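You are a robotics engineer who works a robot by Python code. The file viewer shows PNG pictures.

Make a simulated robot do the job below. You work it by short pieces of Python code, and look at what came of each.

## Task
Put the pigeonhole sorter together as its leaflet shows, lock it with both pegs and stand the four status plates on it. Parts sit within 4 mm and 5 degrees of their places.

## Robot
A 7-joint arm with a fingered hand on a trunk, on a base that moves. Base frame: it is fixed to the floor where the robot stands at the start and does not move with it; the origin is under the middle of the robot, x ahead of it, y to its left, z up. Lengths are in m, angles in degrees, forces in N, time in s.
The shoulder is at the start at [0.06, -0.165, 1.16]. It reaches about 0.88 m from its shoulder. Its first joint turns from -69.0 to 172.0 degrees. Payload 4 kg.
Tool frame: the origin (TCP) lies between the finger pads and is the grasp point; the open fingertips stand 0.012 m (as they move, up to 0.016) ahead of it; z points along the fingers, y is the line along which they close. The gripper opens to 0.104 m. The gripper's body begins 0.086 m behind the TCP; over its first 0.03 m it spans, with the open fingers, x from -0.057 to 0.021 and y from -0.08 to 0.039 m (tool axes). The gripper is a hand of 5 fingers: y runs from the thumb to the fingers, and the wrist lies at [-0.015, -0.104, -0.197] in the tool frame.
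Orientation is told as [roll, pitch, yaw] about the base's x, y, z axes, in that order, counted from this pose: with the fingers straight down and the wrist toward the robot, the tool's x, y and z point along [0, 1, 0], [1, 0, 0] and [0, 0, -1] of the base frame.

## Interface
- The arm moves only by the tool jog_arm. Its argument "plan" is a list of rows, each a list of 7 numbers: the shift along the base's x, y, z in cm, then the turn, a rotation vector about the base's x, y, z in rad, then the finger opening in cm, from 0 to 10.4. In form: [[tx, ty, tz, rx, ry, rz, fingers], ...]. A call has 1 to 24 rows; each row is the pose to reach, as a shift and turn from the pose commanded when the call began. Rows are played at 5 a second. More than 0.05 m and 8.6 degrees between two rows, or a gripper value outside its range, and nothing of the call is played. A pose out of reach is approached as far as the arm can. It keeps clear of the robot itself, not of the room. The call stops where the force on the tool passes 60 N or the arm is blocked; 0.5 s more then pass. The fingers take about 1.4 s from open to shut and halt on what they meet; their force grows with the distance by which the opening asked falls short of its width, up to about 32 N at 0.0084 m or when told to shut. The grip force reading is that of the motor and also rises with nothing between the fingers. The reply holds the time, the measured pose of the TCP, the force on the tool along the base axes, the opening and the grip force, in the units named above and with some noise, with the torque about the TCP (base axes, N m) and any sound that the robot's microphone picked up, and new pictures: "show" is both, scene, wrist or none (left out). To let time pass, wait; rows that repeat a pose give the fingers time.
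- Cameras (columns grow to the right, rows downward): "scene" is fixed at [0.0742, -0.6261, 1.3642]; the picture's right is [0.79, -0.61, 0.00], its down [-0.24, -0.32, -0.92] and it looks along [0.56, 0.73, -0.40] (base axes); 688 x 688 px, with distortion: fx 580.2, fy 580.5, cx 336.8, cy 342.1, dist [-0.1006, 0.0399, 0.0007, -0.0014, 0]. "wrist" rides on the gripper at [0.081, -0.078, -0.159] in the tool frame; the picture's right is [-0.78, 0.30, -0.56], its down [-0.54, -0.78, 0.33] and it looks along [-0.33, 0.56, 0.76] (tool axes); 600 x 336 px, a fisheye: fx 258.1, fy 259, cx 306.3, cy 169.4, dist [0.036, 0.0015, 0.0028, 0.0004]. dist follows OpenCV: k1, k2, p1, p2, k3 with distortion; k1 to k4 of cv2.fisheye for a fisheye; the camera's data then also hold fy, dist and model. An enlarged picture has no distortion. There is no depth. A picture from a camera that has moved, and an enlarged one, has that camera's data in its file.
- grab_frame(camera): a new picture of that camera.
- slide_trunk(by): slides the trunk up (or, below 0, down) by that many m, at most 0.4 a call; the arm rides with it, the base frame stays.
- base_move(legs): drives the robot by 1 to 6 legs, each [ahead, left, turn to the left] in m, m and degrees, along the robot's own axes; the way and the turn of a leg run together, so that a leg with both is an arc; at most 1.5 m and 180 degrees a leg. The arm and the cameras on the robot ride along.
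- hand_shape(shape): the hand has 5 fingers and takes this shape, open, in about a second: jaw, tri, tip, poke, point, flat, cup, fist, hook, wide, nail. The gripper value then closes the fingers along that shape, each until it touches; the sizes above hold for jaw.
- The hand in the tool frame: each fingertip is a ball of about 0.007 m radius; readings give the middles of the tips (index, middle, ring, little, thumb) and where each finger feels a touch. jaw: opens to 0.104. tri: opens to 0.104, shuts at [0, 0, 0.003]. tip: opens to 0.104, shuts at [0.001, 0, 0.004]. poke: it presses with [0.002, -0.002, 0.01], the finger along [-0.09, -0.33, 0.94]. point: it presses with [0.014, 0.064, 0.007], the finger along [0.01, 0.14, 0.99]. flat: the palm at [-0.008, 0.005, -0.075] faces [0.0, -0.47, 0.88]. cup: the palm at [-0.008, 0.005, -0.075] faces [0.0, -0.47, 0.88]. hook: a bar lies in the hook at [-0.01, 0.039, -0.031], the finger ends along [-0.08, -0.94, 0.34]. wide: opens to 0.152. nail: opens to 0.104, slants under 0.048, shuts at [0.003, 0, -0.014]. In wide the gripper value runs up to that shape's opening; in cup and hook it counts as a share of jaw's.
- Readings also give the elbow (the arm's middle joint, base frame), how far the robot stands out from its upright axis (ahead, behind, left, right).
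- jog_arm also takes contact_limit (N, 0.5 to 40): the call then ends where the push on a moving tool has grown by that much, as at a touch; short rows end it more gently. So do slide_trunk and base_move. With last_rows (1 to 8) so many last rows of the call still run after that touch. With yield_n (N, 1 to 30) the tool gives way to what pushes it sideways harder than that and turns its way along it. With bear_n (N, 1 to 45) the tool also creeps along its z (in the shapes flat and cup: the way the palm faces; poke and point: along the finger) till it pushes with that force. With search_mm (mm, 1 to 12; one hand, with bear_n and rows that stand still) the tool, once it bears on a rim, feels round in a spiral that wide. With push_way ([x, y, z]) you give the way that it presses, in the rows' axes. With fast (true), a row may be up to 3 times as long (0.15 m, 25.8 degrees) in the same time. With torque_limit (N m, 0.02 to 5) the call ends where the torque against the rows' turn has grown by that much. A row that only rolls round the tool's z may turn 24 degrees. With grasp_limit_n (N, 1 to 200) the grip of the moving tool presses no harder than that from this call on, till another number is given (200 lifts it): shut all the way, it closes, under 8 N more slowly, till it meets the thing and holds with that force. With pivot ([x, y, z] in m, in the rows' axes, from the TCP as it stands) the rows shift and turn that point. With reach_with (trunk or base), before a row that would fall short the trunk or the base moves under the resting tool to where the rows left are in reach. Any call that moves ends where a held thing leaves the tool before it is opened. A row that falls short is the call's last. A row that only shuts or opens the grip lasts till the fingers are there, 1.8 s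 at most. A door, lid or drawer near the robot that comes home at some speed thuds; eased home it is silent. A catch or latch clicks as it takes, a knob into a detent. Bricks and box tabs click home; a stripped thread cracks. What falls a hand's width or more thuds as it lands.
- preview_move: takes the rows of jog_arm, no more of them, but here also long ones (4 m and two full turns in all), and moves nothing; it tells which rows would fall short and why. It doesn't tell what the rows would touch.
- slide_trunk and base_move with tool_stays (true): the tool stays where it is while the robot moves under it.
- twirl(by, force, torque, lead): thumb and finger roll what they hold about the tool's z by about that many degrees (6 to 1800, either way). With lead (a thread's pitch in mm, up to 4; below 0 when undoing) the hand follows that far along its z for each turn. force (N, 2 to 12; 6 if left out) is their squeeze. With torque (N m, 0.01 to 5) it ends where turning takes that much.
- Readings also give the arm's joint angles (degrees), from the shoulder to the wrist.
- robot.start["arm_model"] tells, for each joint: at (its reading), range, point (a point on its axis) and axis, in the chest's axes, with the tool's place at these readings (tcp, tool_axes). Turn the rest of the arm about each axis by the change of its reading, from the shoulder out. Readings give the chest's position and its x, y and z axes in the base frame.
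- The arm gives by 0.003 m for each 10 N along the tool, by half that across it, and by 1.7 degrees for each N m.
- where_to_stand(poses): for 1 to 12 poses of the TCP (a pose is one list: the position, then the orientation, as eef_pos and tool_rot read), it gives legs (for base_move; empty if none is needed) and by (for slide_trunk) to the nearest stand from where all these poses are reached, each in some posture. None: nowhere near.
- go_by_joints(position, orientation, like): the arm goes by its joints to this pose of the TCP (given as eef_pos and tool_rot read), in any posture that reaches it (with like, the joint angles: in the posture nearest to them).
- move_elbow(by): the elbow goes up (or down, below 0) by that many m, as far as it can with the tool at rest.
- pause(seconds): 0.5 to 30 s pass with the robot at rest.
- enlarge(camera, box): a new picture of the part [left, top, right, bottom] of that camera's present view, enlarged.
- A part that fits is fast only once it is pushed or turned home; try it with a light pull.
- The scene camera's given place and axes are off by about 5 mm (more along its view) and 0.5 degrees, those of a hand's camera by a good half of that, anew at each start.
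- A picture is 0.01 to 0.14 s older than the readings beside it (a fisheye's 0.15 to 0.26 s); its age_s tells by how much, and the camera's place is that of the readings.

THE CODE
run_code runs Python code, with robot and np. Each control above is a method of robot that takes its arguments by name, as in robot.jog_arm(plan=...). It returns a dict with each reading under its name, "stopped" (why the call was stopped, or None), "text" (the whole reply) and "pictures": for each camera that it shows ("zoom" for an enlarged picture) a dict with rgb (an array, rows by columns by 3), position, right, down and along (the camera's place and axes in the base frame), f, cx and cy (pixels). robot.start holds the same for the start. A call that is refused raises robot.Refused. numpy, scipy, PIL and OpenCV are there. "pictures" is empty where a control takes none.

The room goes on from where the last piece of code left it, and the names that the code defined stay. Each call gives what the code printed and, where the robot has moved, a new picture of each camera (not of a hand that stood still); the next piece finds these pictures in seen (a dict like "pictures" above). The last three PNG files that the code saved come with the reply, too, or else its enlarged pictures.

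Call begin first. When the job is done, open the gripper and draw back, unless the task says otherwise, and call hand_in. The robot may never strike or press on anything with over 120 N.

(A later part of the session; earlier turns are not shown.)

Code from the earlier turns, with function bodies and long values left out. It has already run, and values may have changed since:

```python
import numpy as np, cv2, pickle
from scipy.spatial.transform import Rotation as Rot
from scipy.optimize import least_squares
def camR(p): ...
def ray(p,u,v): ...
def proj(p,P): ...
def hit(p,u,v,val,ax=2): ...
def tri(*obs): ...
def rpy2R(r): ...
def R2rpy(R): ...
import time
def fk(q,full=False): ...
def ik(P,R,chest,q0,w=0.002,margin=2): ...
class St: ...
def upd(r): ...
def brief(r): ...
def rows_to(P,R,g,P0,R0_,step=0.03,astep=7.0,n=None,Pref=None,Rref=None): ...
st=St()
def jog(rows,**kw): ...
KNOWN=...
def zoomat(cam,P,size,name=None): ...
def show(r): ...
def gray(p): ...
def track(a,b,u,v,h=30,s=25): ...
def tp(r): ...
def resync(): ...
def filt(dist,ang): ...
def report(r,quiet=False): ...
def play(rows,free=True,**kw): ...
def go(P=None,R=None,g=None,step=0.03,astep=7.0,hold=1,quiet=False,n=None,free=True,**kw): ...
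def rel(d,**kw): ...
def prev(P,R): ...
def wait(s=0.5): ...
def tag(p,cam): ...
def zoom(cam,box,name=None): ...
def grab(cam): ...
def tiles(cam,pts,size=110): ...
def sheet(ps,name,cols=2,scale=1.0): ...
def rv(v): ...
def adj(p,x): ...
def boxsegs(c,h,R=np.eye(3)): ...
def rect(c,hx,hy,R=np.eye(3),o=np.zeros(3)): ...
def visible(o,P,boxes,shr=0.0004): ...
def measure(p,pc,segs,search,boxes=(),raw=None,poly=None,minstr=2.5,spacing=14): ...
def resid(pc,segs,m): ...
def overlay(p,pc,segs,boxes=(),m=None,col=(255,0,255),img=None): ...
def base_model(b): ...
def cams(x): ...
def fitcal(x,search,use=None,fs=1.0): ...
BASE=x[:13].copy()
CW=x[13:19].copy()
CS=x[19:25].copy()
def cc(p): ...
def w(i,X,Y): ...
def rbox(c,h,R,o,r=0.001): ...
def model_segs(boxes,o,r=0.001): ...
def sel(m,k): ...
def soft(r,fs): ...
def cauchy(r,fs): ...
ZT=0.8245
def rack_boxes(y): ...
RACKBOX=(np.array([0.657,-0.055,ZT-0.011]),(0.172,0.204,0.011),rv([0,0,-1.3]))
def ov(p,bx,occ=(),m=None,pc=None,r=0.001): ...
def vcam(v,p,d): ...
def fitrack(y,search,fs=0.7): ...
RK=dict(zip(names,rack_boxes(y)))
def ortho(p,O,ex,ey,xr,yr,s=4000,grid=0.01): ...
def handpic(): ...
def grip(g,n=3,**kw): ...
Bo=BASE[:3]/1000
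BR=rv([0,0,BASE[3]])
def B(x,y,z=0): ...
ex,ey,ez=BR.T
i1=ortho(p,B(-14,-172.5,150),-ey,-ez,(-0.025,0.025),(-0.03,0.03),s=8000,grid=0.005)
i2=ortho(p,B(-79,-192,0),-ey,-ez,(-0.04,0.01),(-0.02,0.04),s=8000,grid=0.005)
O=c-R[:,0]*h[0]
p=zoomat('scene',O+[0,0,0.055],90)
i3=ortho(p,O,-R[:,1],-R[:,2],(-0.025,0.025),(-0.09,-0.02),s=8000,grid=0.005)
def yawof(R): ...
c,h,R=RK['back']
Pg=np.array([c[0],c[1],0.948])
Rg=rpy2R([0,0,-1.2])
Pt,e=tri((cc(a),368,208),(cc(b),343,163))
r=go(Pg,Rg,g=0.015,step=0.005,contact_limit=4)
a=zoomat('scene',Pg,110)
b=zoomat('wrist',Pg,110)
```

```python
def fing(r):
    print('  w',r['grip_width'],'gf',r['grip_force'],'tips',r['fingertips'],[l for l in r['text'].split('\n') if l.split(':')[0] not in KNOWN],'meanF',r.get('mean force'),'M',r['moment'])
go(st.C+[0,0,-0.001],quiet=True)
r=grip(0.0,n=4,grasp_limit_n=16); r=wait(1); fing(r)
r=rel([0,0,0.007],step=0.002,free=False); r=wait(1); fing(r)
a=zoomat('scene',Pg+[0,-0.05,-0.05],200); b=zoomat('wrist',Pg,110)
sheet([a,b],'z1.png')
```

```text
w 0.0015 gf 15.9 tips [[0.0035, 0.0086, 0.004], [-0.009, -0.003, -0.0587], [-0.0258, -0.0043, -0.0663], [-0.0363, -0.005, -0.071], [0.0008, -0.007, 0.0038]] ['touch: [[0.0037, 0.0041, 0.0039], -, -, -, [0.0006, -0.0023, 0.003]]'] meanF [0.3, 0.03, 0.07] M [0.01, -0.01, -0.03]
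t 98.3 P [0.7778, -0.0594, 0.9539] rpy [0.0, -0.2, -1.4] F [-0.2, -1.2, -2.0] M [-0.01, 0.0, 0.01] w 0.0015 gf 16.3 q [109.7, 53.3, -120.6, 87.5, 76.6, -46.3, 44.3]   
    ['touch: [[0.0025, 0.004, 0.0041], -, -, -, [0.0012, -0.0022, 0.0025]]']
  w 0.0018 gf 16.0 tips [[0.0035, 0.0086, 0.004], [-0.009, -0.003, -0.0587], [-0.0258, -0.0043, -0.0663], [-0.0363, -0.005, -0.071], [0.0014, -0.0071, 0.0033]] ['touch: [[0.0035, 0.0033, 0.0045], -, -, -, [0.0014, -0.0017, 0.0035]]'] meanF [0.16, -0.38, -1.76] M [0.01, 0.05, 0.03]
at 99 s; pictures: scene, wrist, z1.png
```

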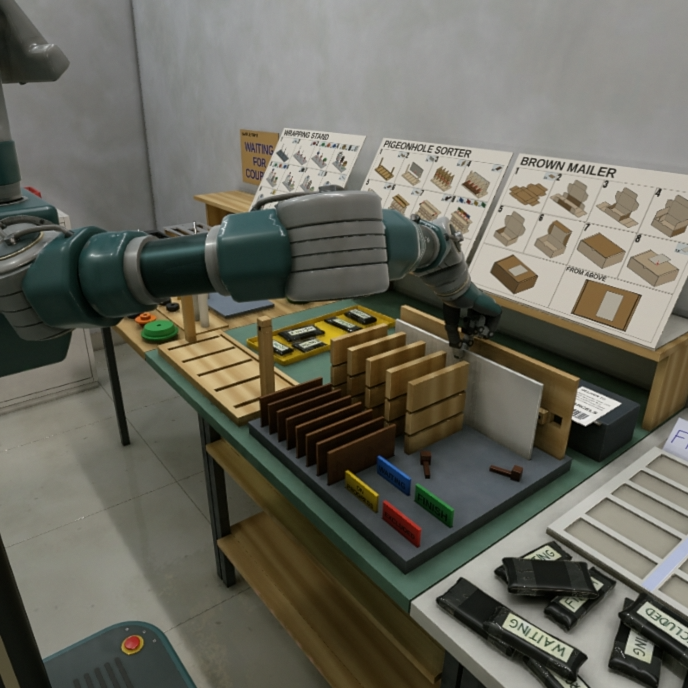

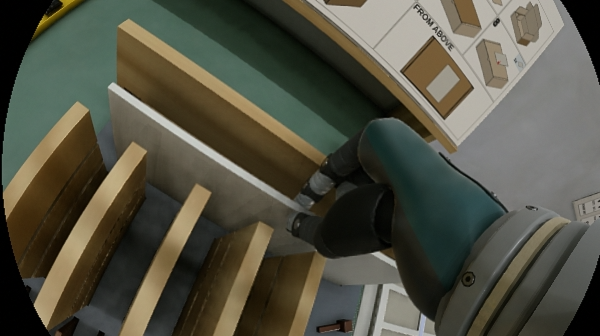

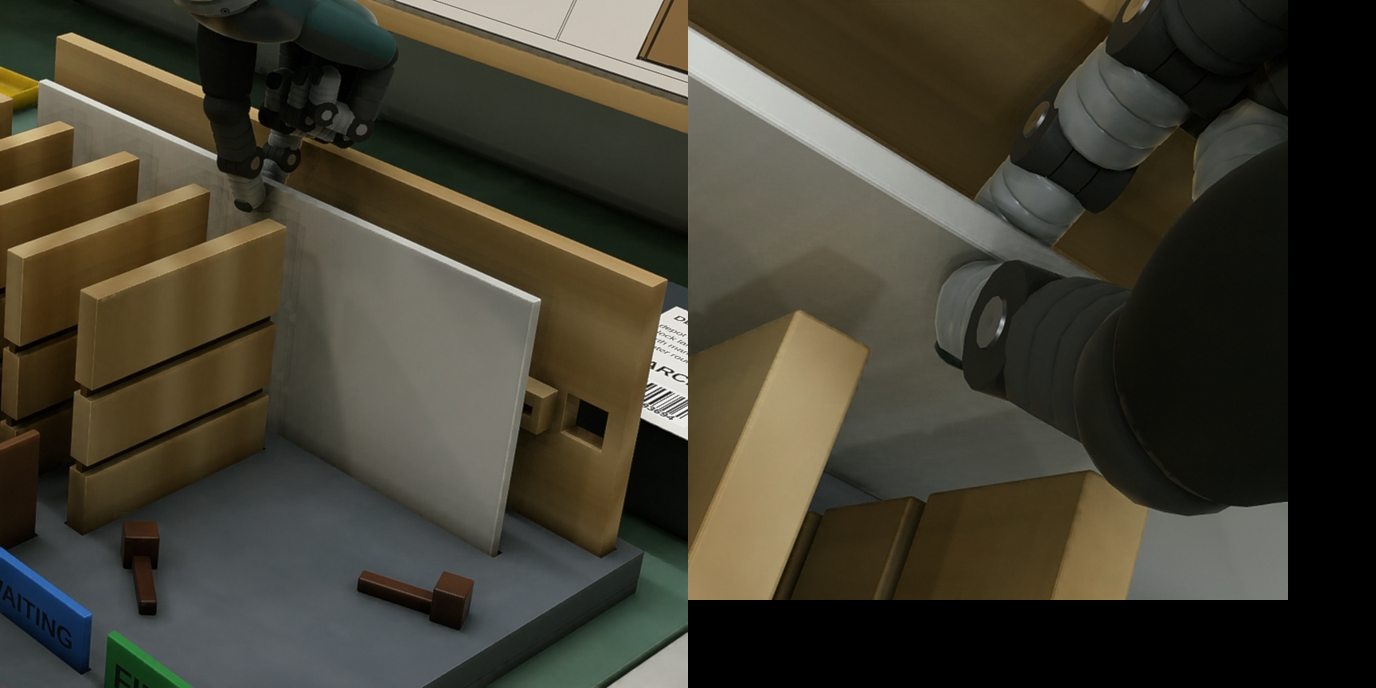

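```python
KNOWN.append('touch')
r=rel([0,0,0.010],step=0.002,free=False); r=wait(1); fing(r)
a=zoomat('scene',Pg+[0,-0.05,-0.05],200); b=zoomat('scene',[0.776,-0.22,0.83],50)
sheet([a,b],'z1.png')
```

```text
t 101.0 P [0.7781, -0.0592, 0.9649] rpy [0.0, -0.2, -1.4] F [0.2, 0.6, -1.8] M [0.01, -0.04, -0.02] w 0.0015 gf 15.6 q [111.5, 53.0, -121.4, 87.3, 78.3, -46.8, 43.3]   
  w 0.0015 gf 16.1 tips [[0.0035, 0.0086, 0.004], [-0.009, -0.003, -0.0587], [-0.0258, -0.0043, -0.0663], [-0.0363, -0.005, -0.071], [0.0014, -0.0071, 0.0033]] [] meanF [-0.05, -0.12, -1.81] M [0.0, 0.02, 0.03]
at 102 s; pictures: scene, wrist, z1.png
```

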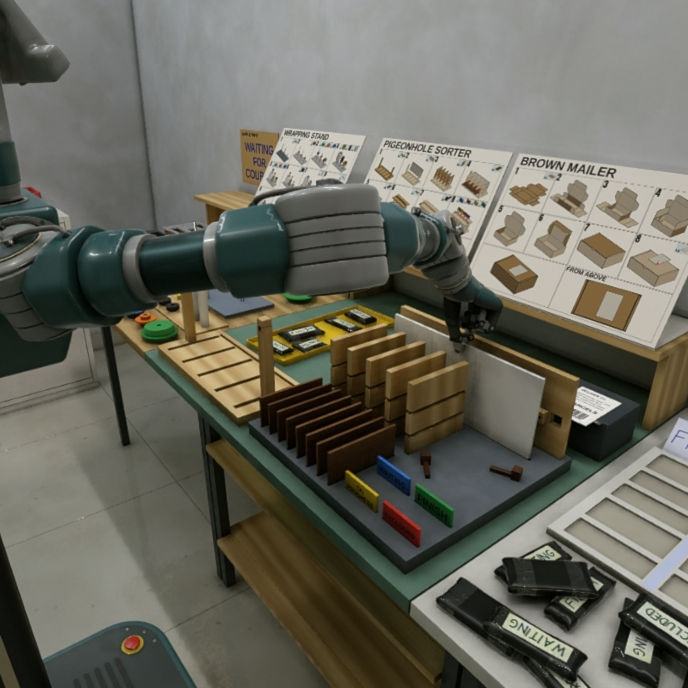

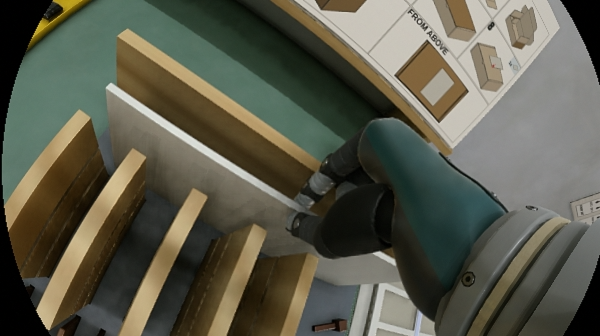

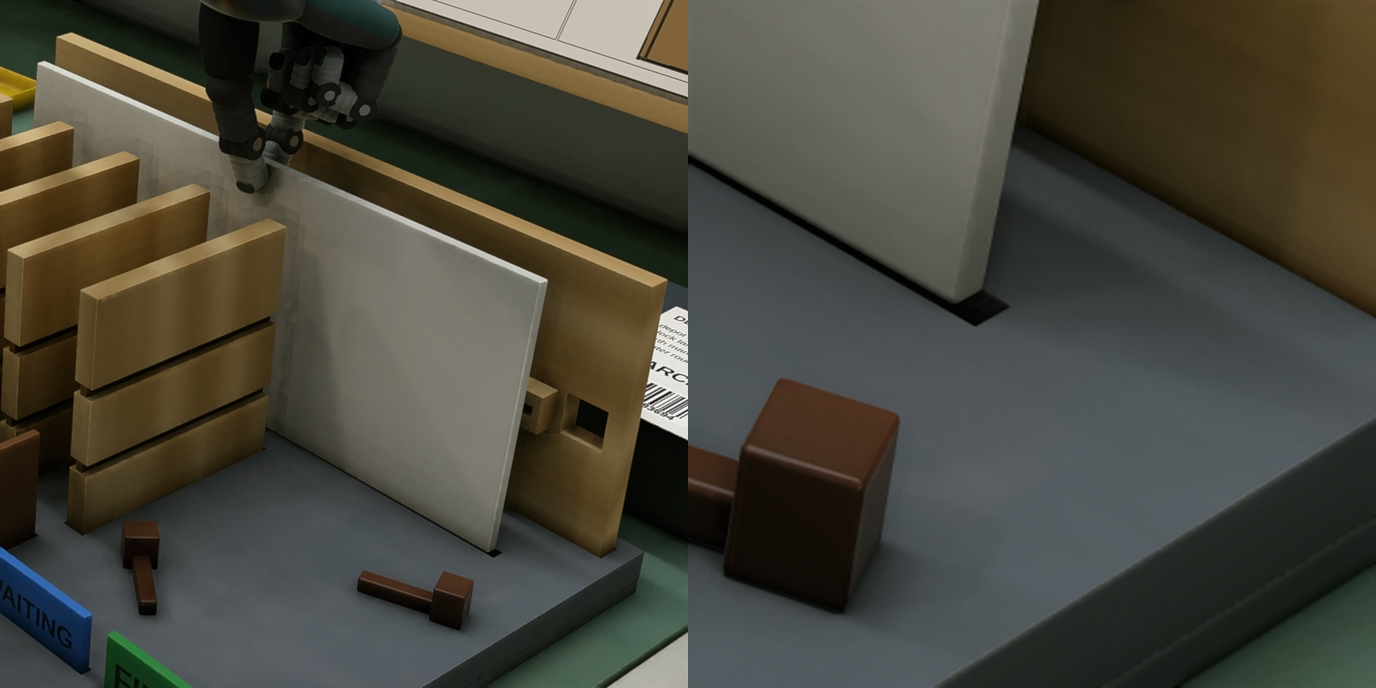

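```python
r=rel([0,0,0.15],step=0.012); 
Pb=B(65.28,0,0); Rb=rpy2R([0,0,BASE[3]])
print(prev([Pb[0],Pb[1],st.C[2]],Rb))
go([Pb[0]+0.04,Pb[1],st.C[2]],Rb,step=0.02)
go([Pb[0],Pb[1],0.985],Rb,step=0.012,hold=2); r=wait(1); fing(r)
a=zoomat('scene',Pb+[0,0,0.07],220); b=zoomat('wrist',Pb+[0,0.05,0.07],250)
sheet([a,b],'z1.png')
```

```text
t 105.0 P [0.7783, -0.0568, 1.1141] rpy [0.0, -0.2, -1.4] F [-0.1, -0.1, -1.2] M [-0.03, 0.01, 0.0] w 0.0015 gf 16.1 q [123.4, 50.5, -114.9, 81.2, 90.9, -62.7, 32.4]   
every row is in reach
t 110.8 P [0.6599, 0.3643, 1.1133] rpy [0.2, 0.2, -0.4] F [0.3, -0.6, -2.5] M [0.02, 0.01, 0.01] w 0.0015 gf 15.9 q [126.8, 4.6, -107.4, 88.8, 90.3, -72.8, 84.8]   
t 113.7 P [0.6205, 0.3672, 0.9854] rpy [0.2, 0.3, -0.5] F [-0.1, -0.1, -2.3] M [-0.04, 0.01, 0.0] w 0.0011 gf 16.1 q [119.9, 1.8, -115.4, 102.1, 77.0, -67.0, 105.1]   
  w 0.0008 gf 15.8 tips [[0.0024, 0.0066, 0.0037], [-0.009, -0.003, -0.0587], [-0.0258, -0.0043, -0.0663], [-0.0363, -0.005, -0.071], [0.0, -0.008, 0.0025]] [] meanF [-0.22, -0.2, -1.9] M [0.02, 0.01, -0.02]
at 115 s; pictures: scene, wrist, z1.png
```

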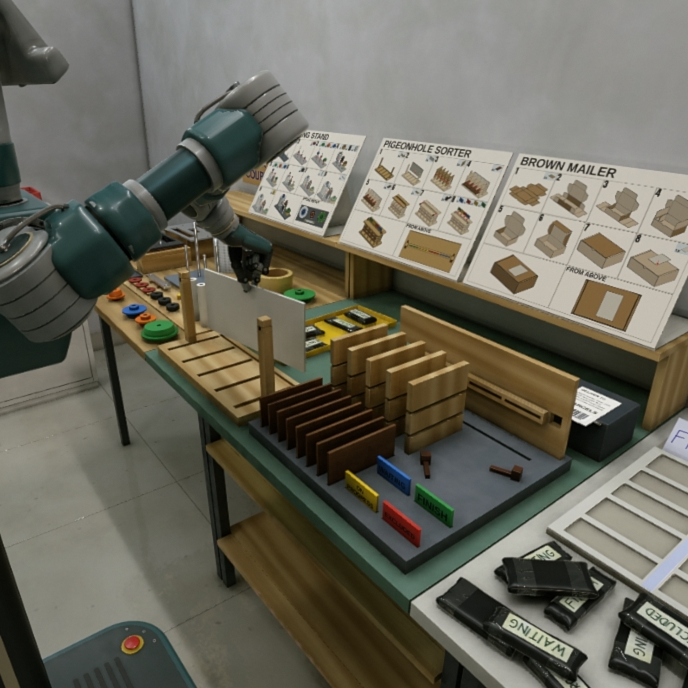

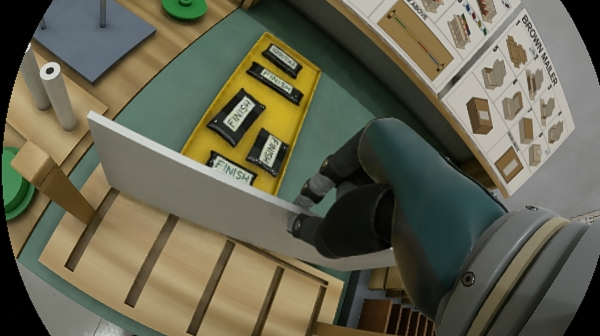

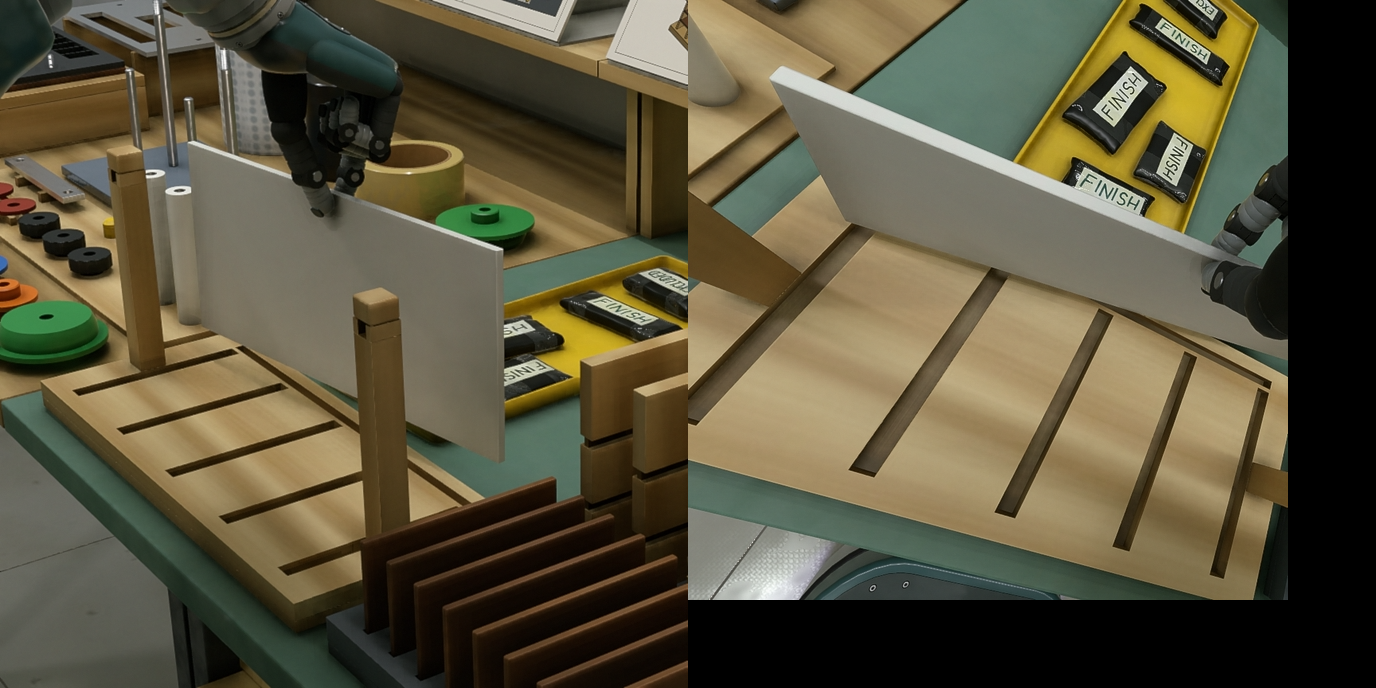

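```python
lib7 = r'''
def base_frame(b): return b[:3]/1000, rv([0,0,b[3]])
def B(x,y,z=0):
    o,R=base_frame(BASE); return o+R@np.array([x,y,z])/1000
def BRot(): return base_frame(BASE)[1]
def inB(P):
    o,R=base_frame(BASE); return (np.array(P)-o)@R*1000
def base_segs(b):
    o,R=base_frame(b); hx,hy,pit,ghx,ghy,gx,bx,bhx,bhy=np.array(b[4:13])/1000
    s=rect(np.zeros(3),hx,hy,R,o)
    for k in range(-2,3): s+=rect(np.array([gx,k*pit,0]),ghx,ghy,R,o)
    s+=rect(np.array([bx,0,0]),bhx,bhy,R,o)
    return np.array(s)
def fixed_occ():
    R=BRot(); return [(B(-4,s*172.5,82),(0.0115,0.0115,0.084),R) for s in(-1,1)]+[(B(0,0,-10.5),(0.078,0.191,0.010),R),RACKBOX]+list(RK.values())+[(B(*c),np.array(h)/1000,R) for c,h in PLACED.values()]
def hand_occ(p):
    C,R=p['C'],p['CR']
    return [(C+R@[-0.012,0.008,-0.045],(0.034,0.05,0.057),R)]
def look(pts,wsize=110,ssize=115,scene=True,wrist=True):
    out=[]
    if wrist: out.append(tiles('wrist',pts,wsize))
    if scene: out.append(tiles('scene',pts,ssize))
    return out
def boxpts(c,h,R,n=3):
    g=[np.linspace(-a,a,2 if a<0.02 else (n if a<0.1 else 2*n-1)) for a in h]
    return np.array([[a,b,d] for a in g[0] for b in g[1] for d in g[2]])@R.T+c
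def basepts(y0=-192,y1=192):
    return np.array([B(x,y) for x in(-79,0,70) for y in np.linspace(y0,y1,max(2,int((y1-y0)/50)+1))])
PALMPOLY=np.array([[345,200],[352,140],[370,114],[405,116],[515,200],[600,200],[600,336],[410,336],[388,268],[330,272]],np.float32)
def locate(V,c0,R0_,shape,searches=(12,6,3),fitbase=True,name=None,prior=(6,4),useinner=False,extra_occ=(),fitpart=True,quiet=False,extra_ref=()):
    """shape: list of (centre, half) boxes in the part's frame. Returns part centre, rotation (base kept where BASE says)."""
    nV=len(V); x=np.zeros(6+6*nV)
    def part(x):
        R=rv(x[3:6])@R0_; c=c0+x[:3]/1000; return c,R,[(c+R@np.array(a),np.array(h),R) for a,h in shape]
    def cam(x,k):
        pc=adj(V[k]['raw'],(CS if V[k]['cam']=='scene' else CW)+x[6+6*k:12+6*k]); return {a:pc[a] for a in('position','right','down','along')}
    BS=base_segs(BASE) if fitbase else np.zeros((0,2,3))
    for search in searches:
        c,R,bx=part(x); Ms=[]
        for k,v in enumerate(V):
            ex=cam(x,k); w=v['cam']=='wrist'; S,K=model_segs(bx,ex['position']); use=np.where((K==1)|((K==2)&useinner))[0]
            occ=fixed_occ()+hand_occ(v['raw'])+list(extra_occ); ms=[]
            RS=BS
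            if len(extra_ref):
                S2,K2=model_segs(extra_ref,ex['position']); RS=np.concatenate([BS,S2[K2==1]])
            for p in v['tiles']:
                pc={**p,**ex}; raw=v['raw'] if w else None
                m=measure(p,pc,S[use],search,occ+[(a,h-0.0003,r) for a,h,r in bx],raw,PALMPOLY,spacing=12,minstr=1.5)
                mb=measure(p,pc,RS,min(search,7),[(a,np.array(h)-0.0003,r) for a,h,r in occ]+[(a,h+0.0015,r) for a,h,r in bx],raw,PALMPOLY,spacing=16) if len(RS) else tuple(a[:0] for a in m)
                ms.append(((use[m[0]],)+m[1:],mb,RS))
            Ms.append(ms)
        def rs(x):
            c,R,bx=part(x); out=[]
            for k,v in enumerate(V):
                ex=cam(x,k); S,K=model_segs(bx,ex['position'])
                out.append((np.concatenate([resid({**p,**ex},S,m[0]) for p,m in zip(v['tiles'],Ms[k])]+[[]]),np.concatenate([resid({**p,**ex},m[2],m[1]) for p,m in zip(v['tiles'],Ms[k])]+[[]])))
            return out
        sig=np.concatenate([[prior[0]]*3+[prior[1]]*3]+[[1,1,1,.15,.15,.15] if v['cam']=='wrist' else [.7,.7,.7,.04,.04,.04] for v in V])
        fs=max(0.5,search/5)
        s=least_squares(lambda x:np.r_[cauchy(np.concatenate([np.r_[a,b] for a,b in rs(x)]),fs)*0.7,x/sig],x,max_nfev=10); x=s.x
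    c,R,bx=part(x); cov=np.linalg.inv(s.jac.T@s.jac)
    if not quiet: print('  fit',[(v['cam'],len(a),round(float(np.median(abs(a))),2) if len(a) else 0,len(b),round(float(np.median(abs(b))),2) if len(b) else 0) for v,(a,b) in zip(V,rs(x))],'sd',np.sqrt(np.diag(cov))[:6].round(2),'cams',x[6:].round(2))
    if name:
        ims=[]
        for k,v in enumerate(V):
            ex=cam(x,k); S,K=model_segs(bx,ex['position']); occ=fixed_occ()+bx
            order=np.argsort([-len(m[0][0]) for m in Ms[k]])[:2]
            for i in order:
                p=v['tiles'][i]; pc={**p,**ex}; I=overlay(p,pc,np.concatenate([S[K>0],Ms[k][i][2]]),[(a,np.array(h)-0.0003,r) for a,h,r in occ],Ms[k][i][0]); ims.append(cv2.resize(I,(560,560),interpolation=cv2.INTER_AREA))
        sheet(ims,name)
    locate.cams=[cam(x,k) for k in range(nV)]; locate.x=x
    return c,R
def relB(c,R):
    return inB(c).round(2),np.degrees(Rot.from_matrix(BRot().T@R).as_rotvec()).round(2)
'''
open('lib7.py','w').write(lib7); exec(lib7)
PLACED={}; RK0=dict(RK); RK.pop('back')
HB=np.array([0.00298,0.16205,0.0699])
def pnp(obs,c0,R0_):
    def f(x):
        R=rv(x[3:])@R0_; c=c0+x[:3]/1000
        return np.concatenate([proj(cc(p),c+R@np.array(q))[0]-uv for p,q,uv in obs]+[x/50])
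    s=least_squares(f,np.zeros(6)); print('pnp',s.x.round(2),abs(s.fun).max().round(1)); return c0+s.x[:3]/1000,rv(s.x[3:])@R0_
c0=st.C+[0,0,0.005-0.07]
c,R=pnp([(a,HB*[-1,1,1],(189,143)),(a,HB*[-1,-1,1],(497,251)),(a,HB*[-1,-1,-1],(499,462)),(a,HB*[-1,1,-1],(200,327)),(b,HB*[-1,1,1],(83,80)),(b,HB*[-1,1,-1],(158,221))],c0,BRot())
V=look(np.r_[boxpts(c,HB,R),basepts()])
t=time.time(); c,R=locate(V,c,R,[((0,0,0),HB)],name='z1.png'); print(relB(c,R),time.time()-t)
```

```text
pnp [-1.32 -2.19  0.97 -0.66  1.57  8.38] 2.7
  fit [('wrist', 209, 0.17, 549, 0.13), ('scene', 192, 0.39, 664, 0.2)] sd [0.11 0.12 0.13 0.05 0.05 0.03] cams [-1.46  0.62 -0.6   0.   -0.02 -0.   -0.33 -0.24  0.15  0.01 -0.01  0.01]
(array([64.17,  0.85, 95.73]), array([-0.82,  1.49,  8.73])) 4.196800708770752
at 115 s; pictures: z1.png
```

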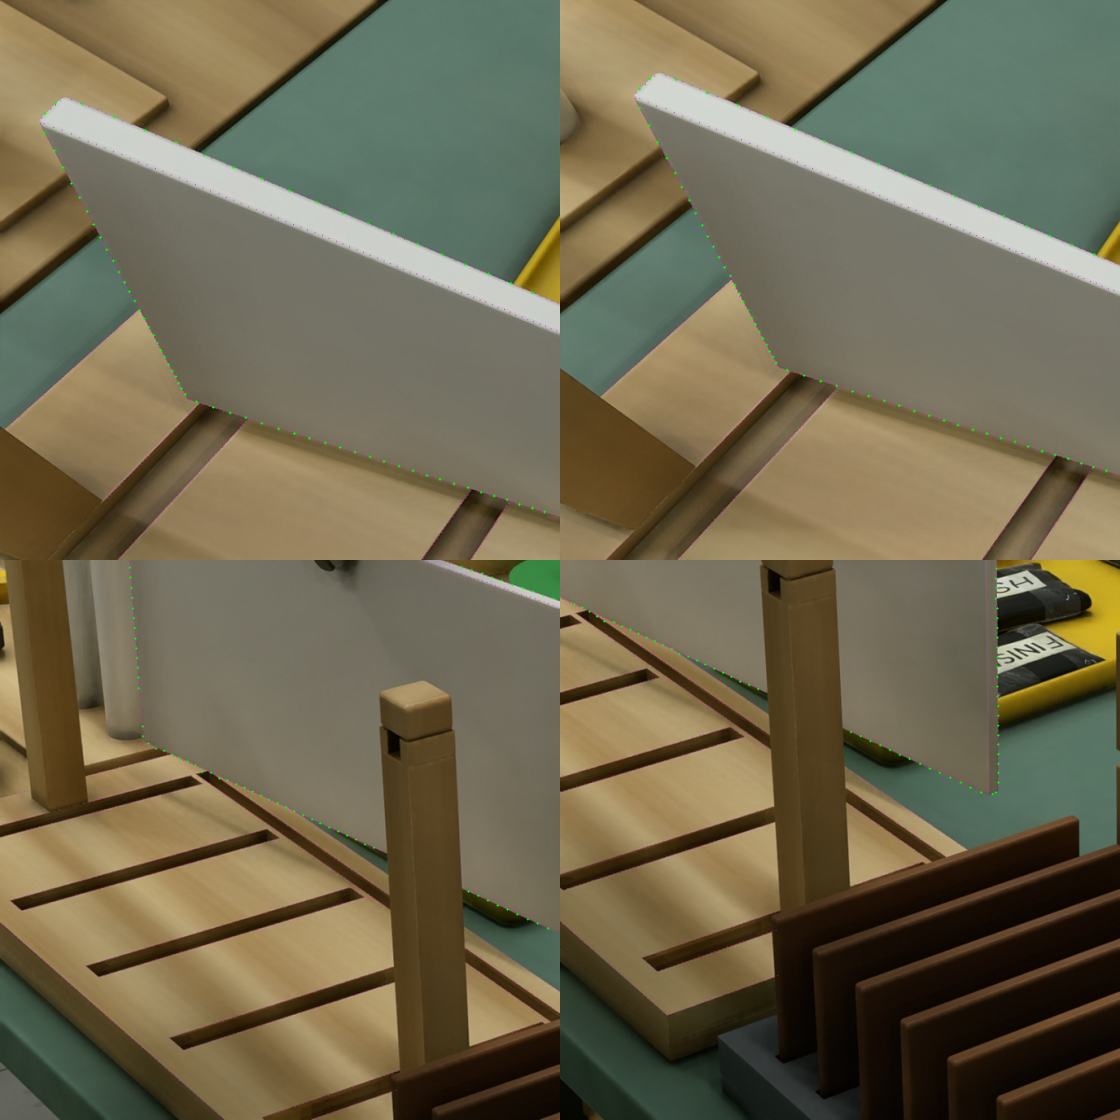

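```python
def carry(c,R,ct,Rt,**kw):
    dR=Rt@R.T; return go(ct+dR@(st.C-c),dR@st.CR,**kw)
def inhand(c,R): st.hc=st.CR.T@(c-st.C); st.hR=st.CR.T@R
def held(): return st.C+st.CR@st.hc, st.CR@st.hR
def put(ct,Rt,**kw):
    c,R=held(); return carry(c,R,ct,Rt,**kw)
def pose_by(local,target,Rt):
    """centre such that the part's point `local` is at `target`"""
    return target-Rt@np.array(local)
inhand(c,R)
Rt=BRot()@rv([-1.2,0,0]); corner=HB*[0,1,-1]
put(pose_by(corner,B(65.28,160.5,4),Rt),Rt,step=0.005,astep=1.5,hold=2); wait(2)
c,R=held(); V=look(np.r_[boxpts(c,HB,R),basepts()])
for hz in (0.0694,0.0699,0.0704):
    H_=HB.copy(); H_[2]=hz; c1,R1=locate(V,c,R,[((0,0,0),H_)],searches=(10,5,3),name='z1.png'); print(hz,relB(c1,R1),inB(c1+R1@(H_*[0,1,-1])),inB(c1+R1@(H_*[0,-1,-1])))
```

```text
t 116.4 P [0.6193, 0.3657, 0.9671] rpy [0.1, -1.4, -9.0] F [-0.1, 0.1, -2.3] M [-0.03, 0.0, 0.01] w 0.0008 gf 16.3 q [116.5, -1.2, -115.2, 100.7, 74.5, -74.0, 114.5]   
  fit [('wrist', 107, 0.18, 552, 0.14), ('scene', 68, 1.08, 433, 0.17)] sd [0.18 0.29 0.29 0.1  0.11 0.05] cams [ 0.98 -0.34  0.65 -0.1   0.05  0.   -0.03 -0.08  0.11  0.    0.01 -0.01]
0.0694 (array([66.88,  1.33, 75.41]), array([-1.62, -0.35, -0.38])) [ 68.397  161.3442   1.4559] [  66.1915 -162.6185   10.6264]
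  fit [('wrist', 110, 0.23, 552, 0.13), ('scene', 66, 0.97, 433, 0.17)] sd [0.18 0.32 0.3  0.13 0.11 0.06] cams [ 0.97 -0.25  0.6  -0.11  0.04 -0.01  0.02 -0.12  0.06  0.    0.01 -0.01]
0.0699 (array([67.05,  1.39, 75.12]), array([-1.24, -0.28, -0.35])) [ 68.393  161.8856   1.7417] [  66.372  -162.1327    8.729 ]
  fit [('wrist', 110, 0.27, 552, 0.13), ('scene', 65, 0.86, 433, 0.17)] sd [0.18 0.31 0.28 0.11 0.12 0.06] cams [ 0.98 -0.26  0.61 -0.11  0.05 -0.01  0.03 -0.13  0.05  0.    0.01 -0.01]
0.0704 (array([66.8 ,  0.94, 75.39]), array([-1.13, -0.49, -0.35])) [ 68.4102 161.5691   1.8199] [  66.3809 -162.4617    8.1987]
at 118 s; pictures: scene, wrist, z1.png
```

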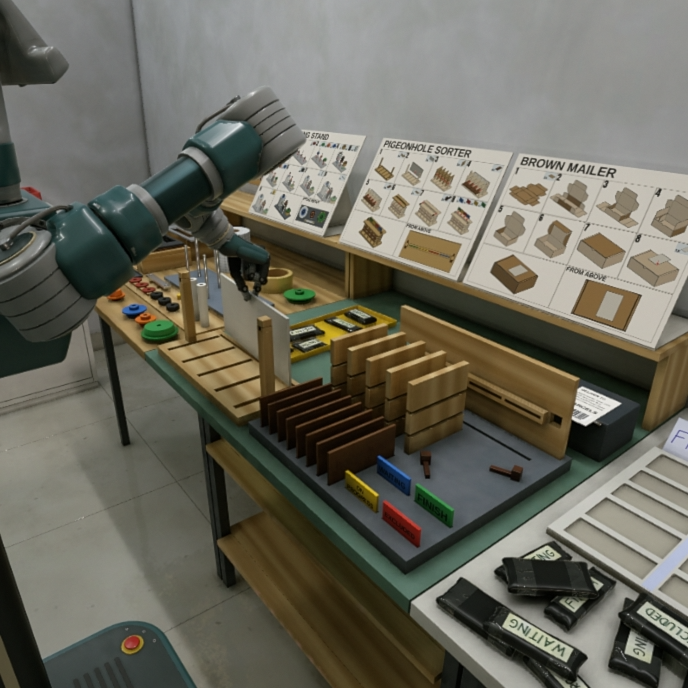

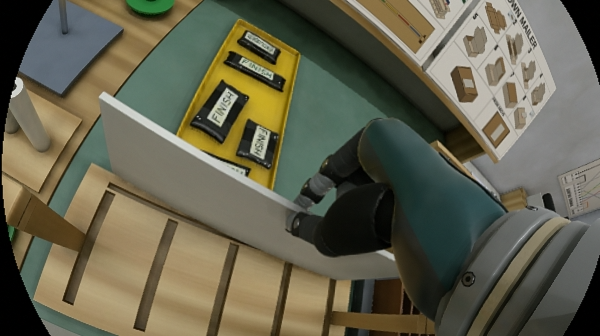

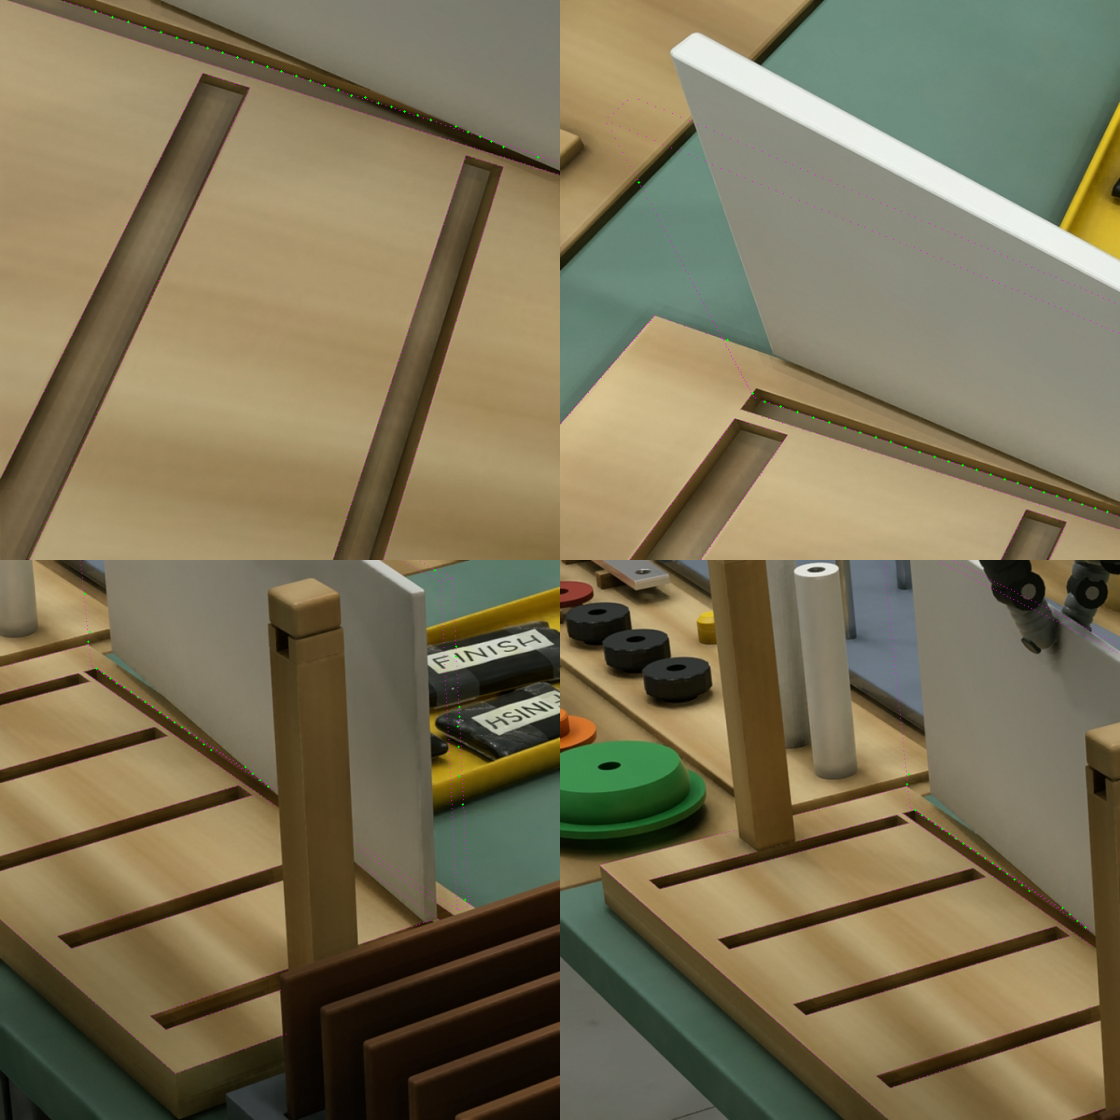

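```python
box=[80,70,140,130]
p0=zoom('wrist',box); ims=[p0]
g0=gray(p0)
print(proj(p0,c+R@(HB*[-1,1,1])))
for i in range(6):
    wait(0.7); p=zoom('wrist',box); ims.append(p)
    print(st.r['t'],track(p0,p,250,270,h=80,s=100),st.r['fingertips'][0],st.r['fingertips'][4])
sheet([ims[0],ims[-1]],'z1.png',scale=0.6)
```

```text
[[132.8976 416.17  ]]
119.1 (array([-0.3984,  3.1107], dtype=float32), 0.9982054233551025) [0.0026, 0.008, 0.0044] [0.0023, -0.0069, 0.0025]
119.8 (array([0.05  , 1.9217], dtype=float32), 0.9990220069885254) [0.0026, 0.008, 0.0044] [0.0023, -0.0069, 0.0025]
120.5 (array([-0.2364,  2.0199], dtype=float32), 0.9988409876823425) [0.0026, 0.008, 0.0044] [0.0023, -0.0069, 0.0025]
121.2 (array([-0.1905,  2.0129], dtype=float32), 0.99894118309021) [0.0026, 0.008, 0.0044] [0.0023, -0.0069, 0.0025]
121.9 (array([-0.1537,  2.1984], dtype=float32), 0.9986234307289124) [0.0026, 0.008, 0.0044] [0.0023, -0.0069, 0.0025]
122.6 (array([-0.1746,  2.18  ], dtype=float32), 0.9986896514892578) [0.0026, 0.008, 0.0044] [0.0023, -0.0069, 0.0025]
at 123 s; pictures: scene, wrist, z1.png
```

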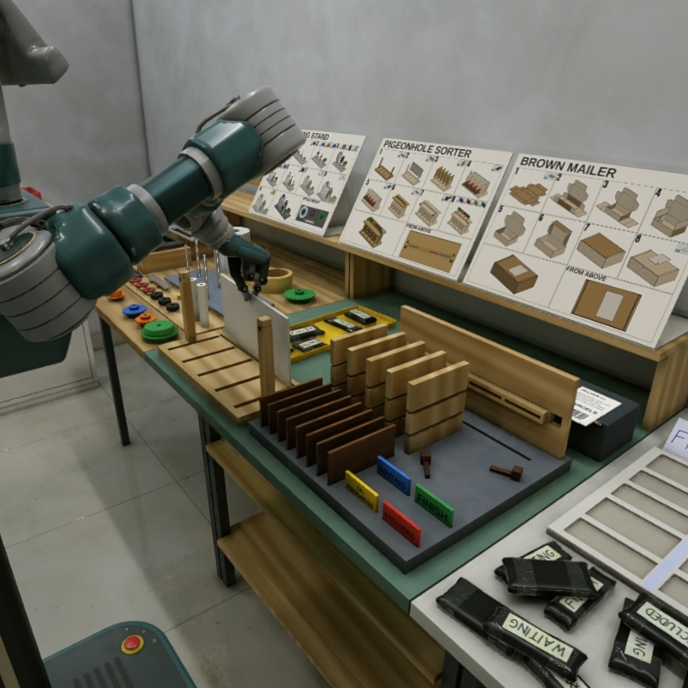

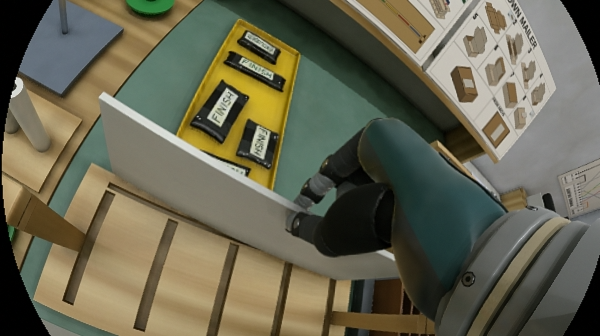

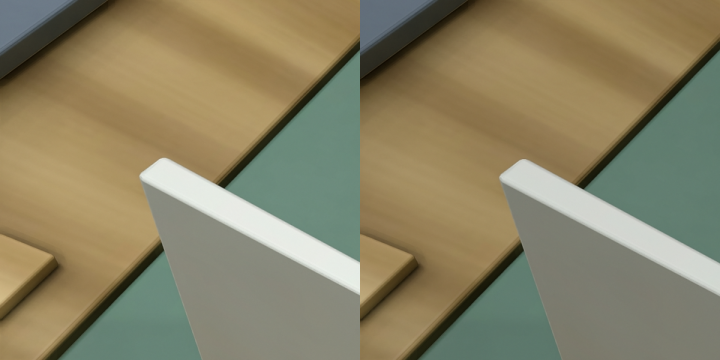

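```python
lib8 = r'''
def coarse(V,c0,R0_,shape,pivot,sig=(1.5,1.5,1.5,2,2,4),extra_occ=(),seed=0):
    rng=np.random.default_rng(seed); data=[]
    for v in V:
        p=v['raw']; pc=cc(p); bx=[(c0+R0_@np.array(a),np.array(h),R0_) for a,h in shape]
        S,K=model_segs(bx,pc['position']); S=S[K==1]; P=[];T=[]
        for e in S:
            L=np.linalg.norm(e[1]-e[0])
            if L<0.015: continue
            s=np.linspace(0.04,0.96,int(np.clip(L/0.008,4,22))); P.append(e[0]+(e[1]-e[0])*s[:,None]); T.append(np.tile((e[1]-e[0])/L,(len(s),1)))
        P=np.concatenate(P);T=np.concatenate(T); uv=proj(pc,P); H,W=p['rgb'].shape[:2]
        ok=visible(pc['position'],P,fixed_occ()+hand_occ(p)+list(extra_occ)+[(a,h-0.0003,r) for a,h,r in bx])&(uv[:,0]>8)&(uv[:,0]<W-8)&(uv[:,1]>8)&(uv[:,1]<H-8)
        if v['cam']=='wrist': ok&=np.array([cv2.pointPolygonTest(PALMPOLY,(float(a),float(b)),False)<0 for a,b in uv])
        if ok.sum()<3: continue
        P=P[ok];T=T[ok]; t=proj(pc,P+T*0.002)-proj(pc,P); t/=np.linalg.norm(t,axis=1)[:,None]; N=np.c_[-t[:,1],t[:,0]]
        I=cv2.GaussianBlur(np.sqrt(p['rgb'].astype(np.float32)*255),(0,0),0.8)
        data.append((pc,P,N,cv2.Sobel(I,cv2.CV_32F,1,0)/8,cv2.Sobel(I,cv2.CV_32F,0,1)/8))
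    sig=np.array(sig,float)
    def score(X):
        Rs=Rot.from_rotvec(np.radians(X[:,3:])).as_matrix(); sc=0
        for pc,P,N,gx,gy in data:
            Q=np.einsum('kij,nj->kni',Rs,P-pivot)+pivot+X[:,None,:3]/1000
            uv=proj(pc,Q.reshape(-1,3)).reshape(len(X),-1,2).astype(np.float32)
            a=cv2.remap(gx,uv[...,0],uv[...,1],cv2.INTER_LINEAR); b=cv2.remap(gy,uv[...,0],uv[...,1],cv2.INTER_LINEAR)
            gn=np.linalg.norm(a*N[None,:,0,None]+b*N[None,:,1,None],axis=-1); gt=np.linalg.norm(-a*N[None,:,1,None]+b*N[None,:,0,None],axis=-1)
            sc=sc+np.tanh(np.maximum(gn-gt,0)/10).sum(1)
        return sc-0.5*((X/sig)**2).sum(1)
    X=rng.normal(size=(6000,6))*sig; s=score(X); pop=X[np.argsort(-s)[:60]]; ps=score(pop)
    for it in range(14):
        st_=sig*0.35*0.8**it; Y=(pop[:,None,:]+rng.normal(size=(60,25,6))*st_); ys=score(Y.reshape(-1,6)).reshape(60,25); j=ys.argmax(1); m=ys.max(1)>ps
        pop[m]=Y[np.arange(60),j][m]; ps[m]=ys.max(1)[m]
    x=pop[ps.argmax()]; R=rv(x[3:]); coarse.q=ps.max()/sum(len(d[1]) for d in data)
    return R@(c0-pivot)+pivot+x[:3]/1000,R@R0_
def see(h,name='z1.png',sig=(1.5,1.5,1.5,2,2,4),shape=None,yr=None,**kw):
    """find the held part (half sizes h) and note how it lies in the hand"""
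    shape=shape or [((0,0,0),h)]
    c,R=held(); yb=inB(c)[1]; yr=yr or (max(-192,yb-max(130,h[1]*1200)),min(192,yb+max(130,h[1]*1200)))
    V=look(np.r_[boxpts(c,h,R),basepts(*yr)]); see.V=V
    if sig is not None: c,R=coarse(V,c,R,shape,st.C,sig); print('  coarse',relB(c,R),round(coarse.q,2))
    c,R=locate(V,c,R,shape,searches=(8,4,3),name=name,**kw); inhand(c,R); print('  part',relB(c,R)); return c,R
'''
open('lib8.py','w').write(lib8); exec(lib8)
t=time.time(); c,R=see(HB); print(time.time()-t); V=see.V
for hz in (0.0694,0.0699,0.0704):
    H_=HB.copy(); H_[2]=hz; c1,R1=locate(V,c,R,[((0,0,0),H_)],searches=(4,3)); print(hz,relB(c1,R1),inB(c1+R1@(H_*[0,1,-1])),inB(c1+R1@(H_*[0,-1,-1])))
```

```text
coarse (array([66.  ,  1.92, 77.93]), array([-0.04, -0.32, -4.88])) 0.66
  fit [('wrist', 212, 0.11, 609, 0.14), ('scene', 167, 0.33, 473, 0.19)] sd [0.11 0.13 0.19 0.05 0.06 0.03] cams [ 0.88 -0.14  0.56 -0.14  0.04  0.01 -0.32 -0.    0.16  0.   -0.01 -0.02]
  part (array([66.74,  1.85, 76.26]), array([-0.32,  0.13, -4.95]))
18.58535361289978
  fit [('wrist', 213, 0.13, 609, 0.15), ('scene', 162, 0.51, 471, 0.19)] sd [0.12 0.14 0.21 0.05 0.06 0.03] cams [ 0.87 -0.09  0.55 -0.15  0.04  0.01 -0.38 -0.05  0.09  0.   -0.01 -0.02]
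0.0694 (array([66.9 ,  2.16, 76.18]), array([-0.49,  0.34, -5.  ])) [ 80.5742 163.0149   5.3671] [  52.3536 -159.8417    8.2016]
  fit [('wrist', 203, 0.14, 610, 0.14), ('scene', 168, 0.33, 473, 0.19)] sd [0.11 0.13 0.19 0.05 0.06 0.03] cams [ 0.87 -0.06  0.52 -0.15  0.04 -0.   -0.27 -0.05  0.11  0.   -0.01 -0.02]
0.0699 (array([66.75,  1.87, 76.25]), array([-0.33,  0.13, -4.95])) [ 80.5532 162.9097   5.3933] [  52.5963 -159.9766    7.3098]
  fit [('wrist', 212, 0.07, 607, 0.14), ('scene', 173, 0.17, 471, 0.18)] sd [0.1  0.13 0.17 0.05 0.05 0.02] cams [ 0.92 -0.25  0.6  -0.11  0.05  0.01 -0.16  0.01  0.17 -0.   -0.   -0.01]
0.0704 (array([66.56,  1.53, 76.38]), array([-0.15, -0.07, -4.92])) [ 80.538  162.7936   5.554 ] [  52.7289 -160.11      6.4045]
at 123 s; pictures: z1.png
```

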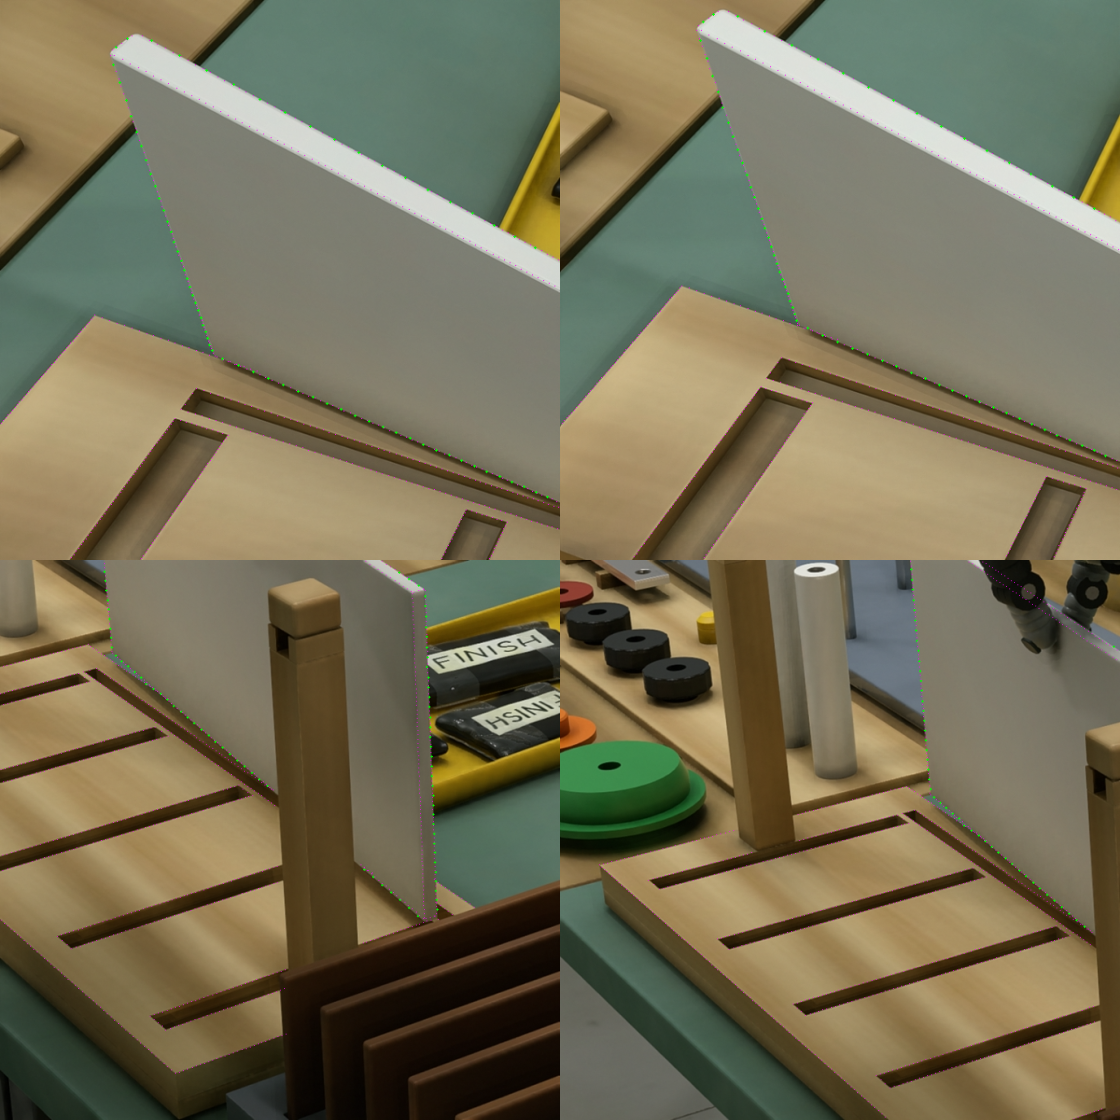

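```python
HB[2]=0.0705
c,R=locate(V,c,R,[((0,0,0),HB)],searches=(4,3)); inhand(c,R)
def smooth(P,R,n,**kw):
    rows=[]
    d=np.array(P)-st.C; w=Rot.from_matrix(R@st.CR.T).as_rotvec()
    for i in range(1,n+1):
        s=0.5-0.5*np.cos(np.pi*i/n); rows.append([float(v) for v in [*(d*s*100),*(w*s),st.g*100]])
    r=play(rows,**kw); report(r,True); return r
def sput(ct,Rt,n=10,**kw):
    c,R=held(); dR=Rt@R.T; return smooth(ct+dR@(st.C-c),dR@st.CR,n,**kw)
def ends(c,R,h,ax=1):
    e=np.zeros(3); e[2]=-1; e[ax]=1; a=inB(c+R@(h*e)); e[ax]=-1; return a.round(2),inB(c+R@(h*e)).round(2)
sput(B(65.28,0,70.5+3.5),BRot()@rv([-0.15,0,0]),n=22); wait(1)
c,R=see(HB,sig=(1,1,1,.7,.7,2)); print(ends(c,R,HB))
```

```text
fit [('wrist', 212, 0.07, 607, 0.13), ('scene', 173, 0.15, 471, 0.19)] sd [0.1  0.13 0.16 0.05 0.05 0.02] cams [ 0.93 -0.28  0.62 -0.11  0.05  0.01 -0.12  0.01  0.16 -0.    0.   -0.01]
  coarse (array([65.07, -0.18, 75.04]), array([ 0.51,  0.29, -4.17])) 0.64
  fit [('wrist', 192, 0.25, 561, 0.13), ('scene', 177, 0.16, 446, 0.18)] sd [0.11 0.14 0.16 0.04 0.05 0.03] cams [-0.42  1.23  0.13 -0.01 -0.02  0.08 -0.36 -0.09  0.01  0.   -0.01 -0.02]
  part (array([64.14,  0.05, 74.86]), array([ 0.22,  0.7 , -4.32]))
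(array([ 75.5 , 161.94,   4.92]), array([  51.08, -161.24,    3.81]))
at 128 s; pictures: scene, wrist, z1.png
```

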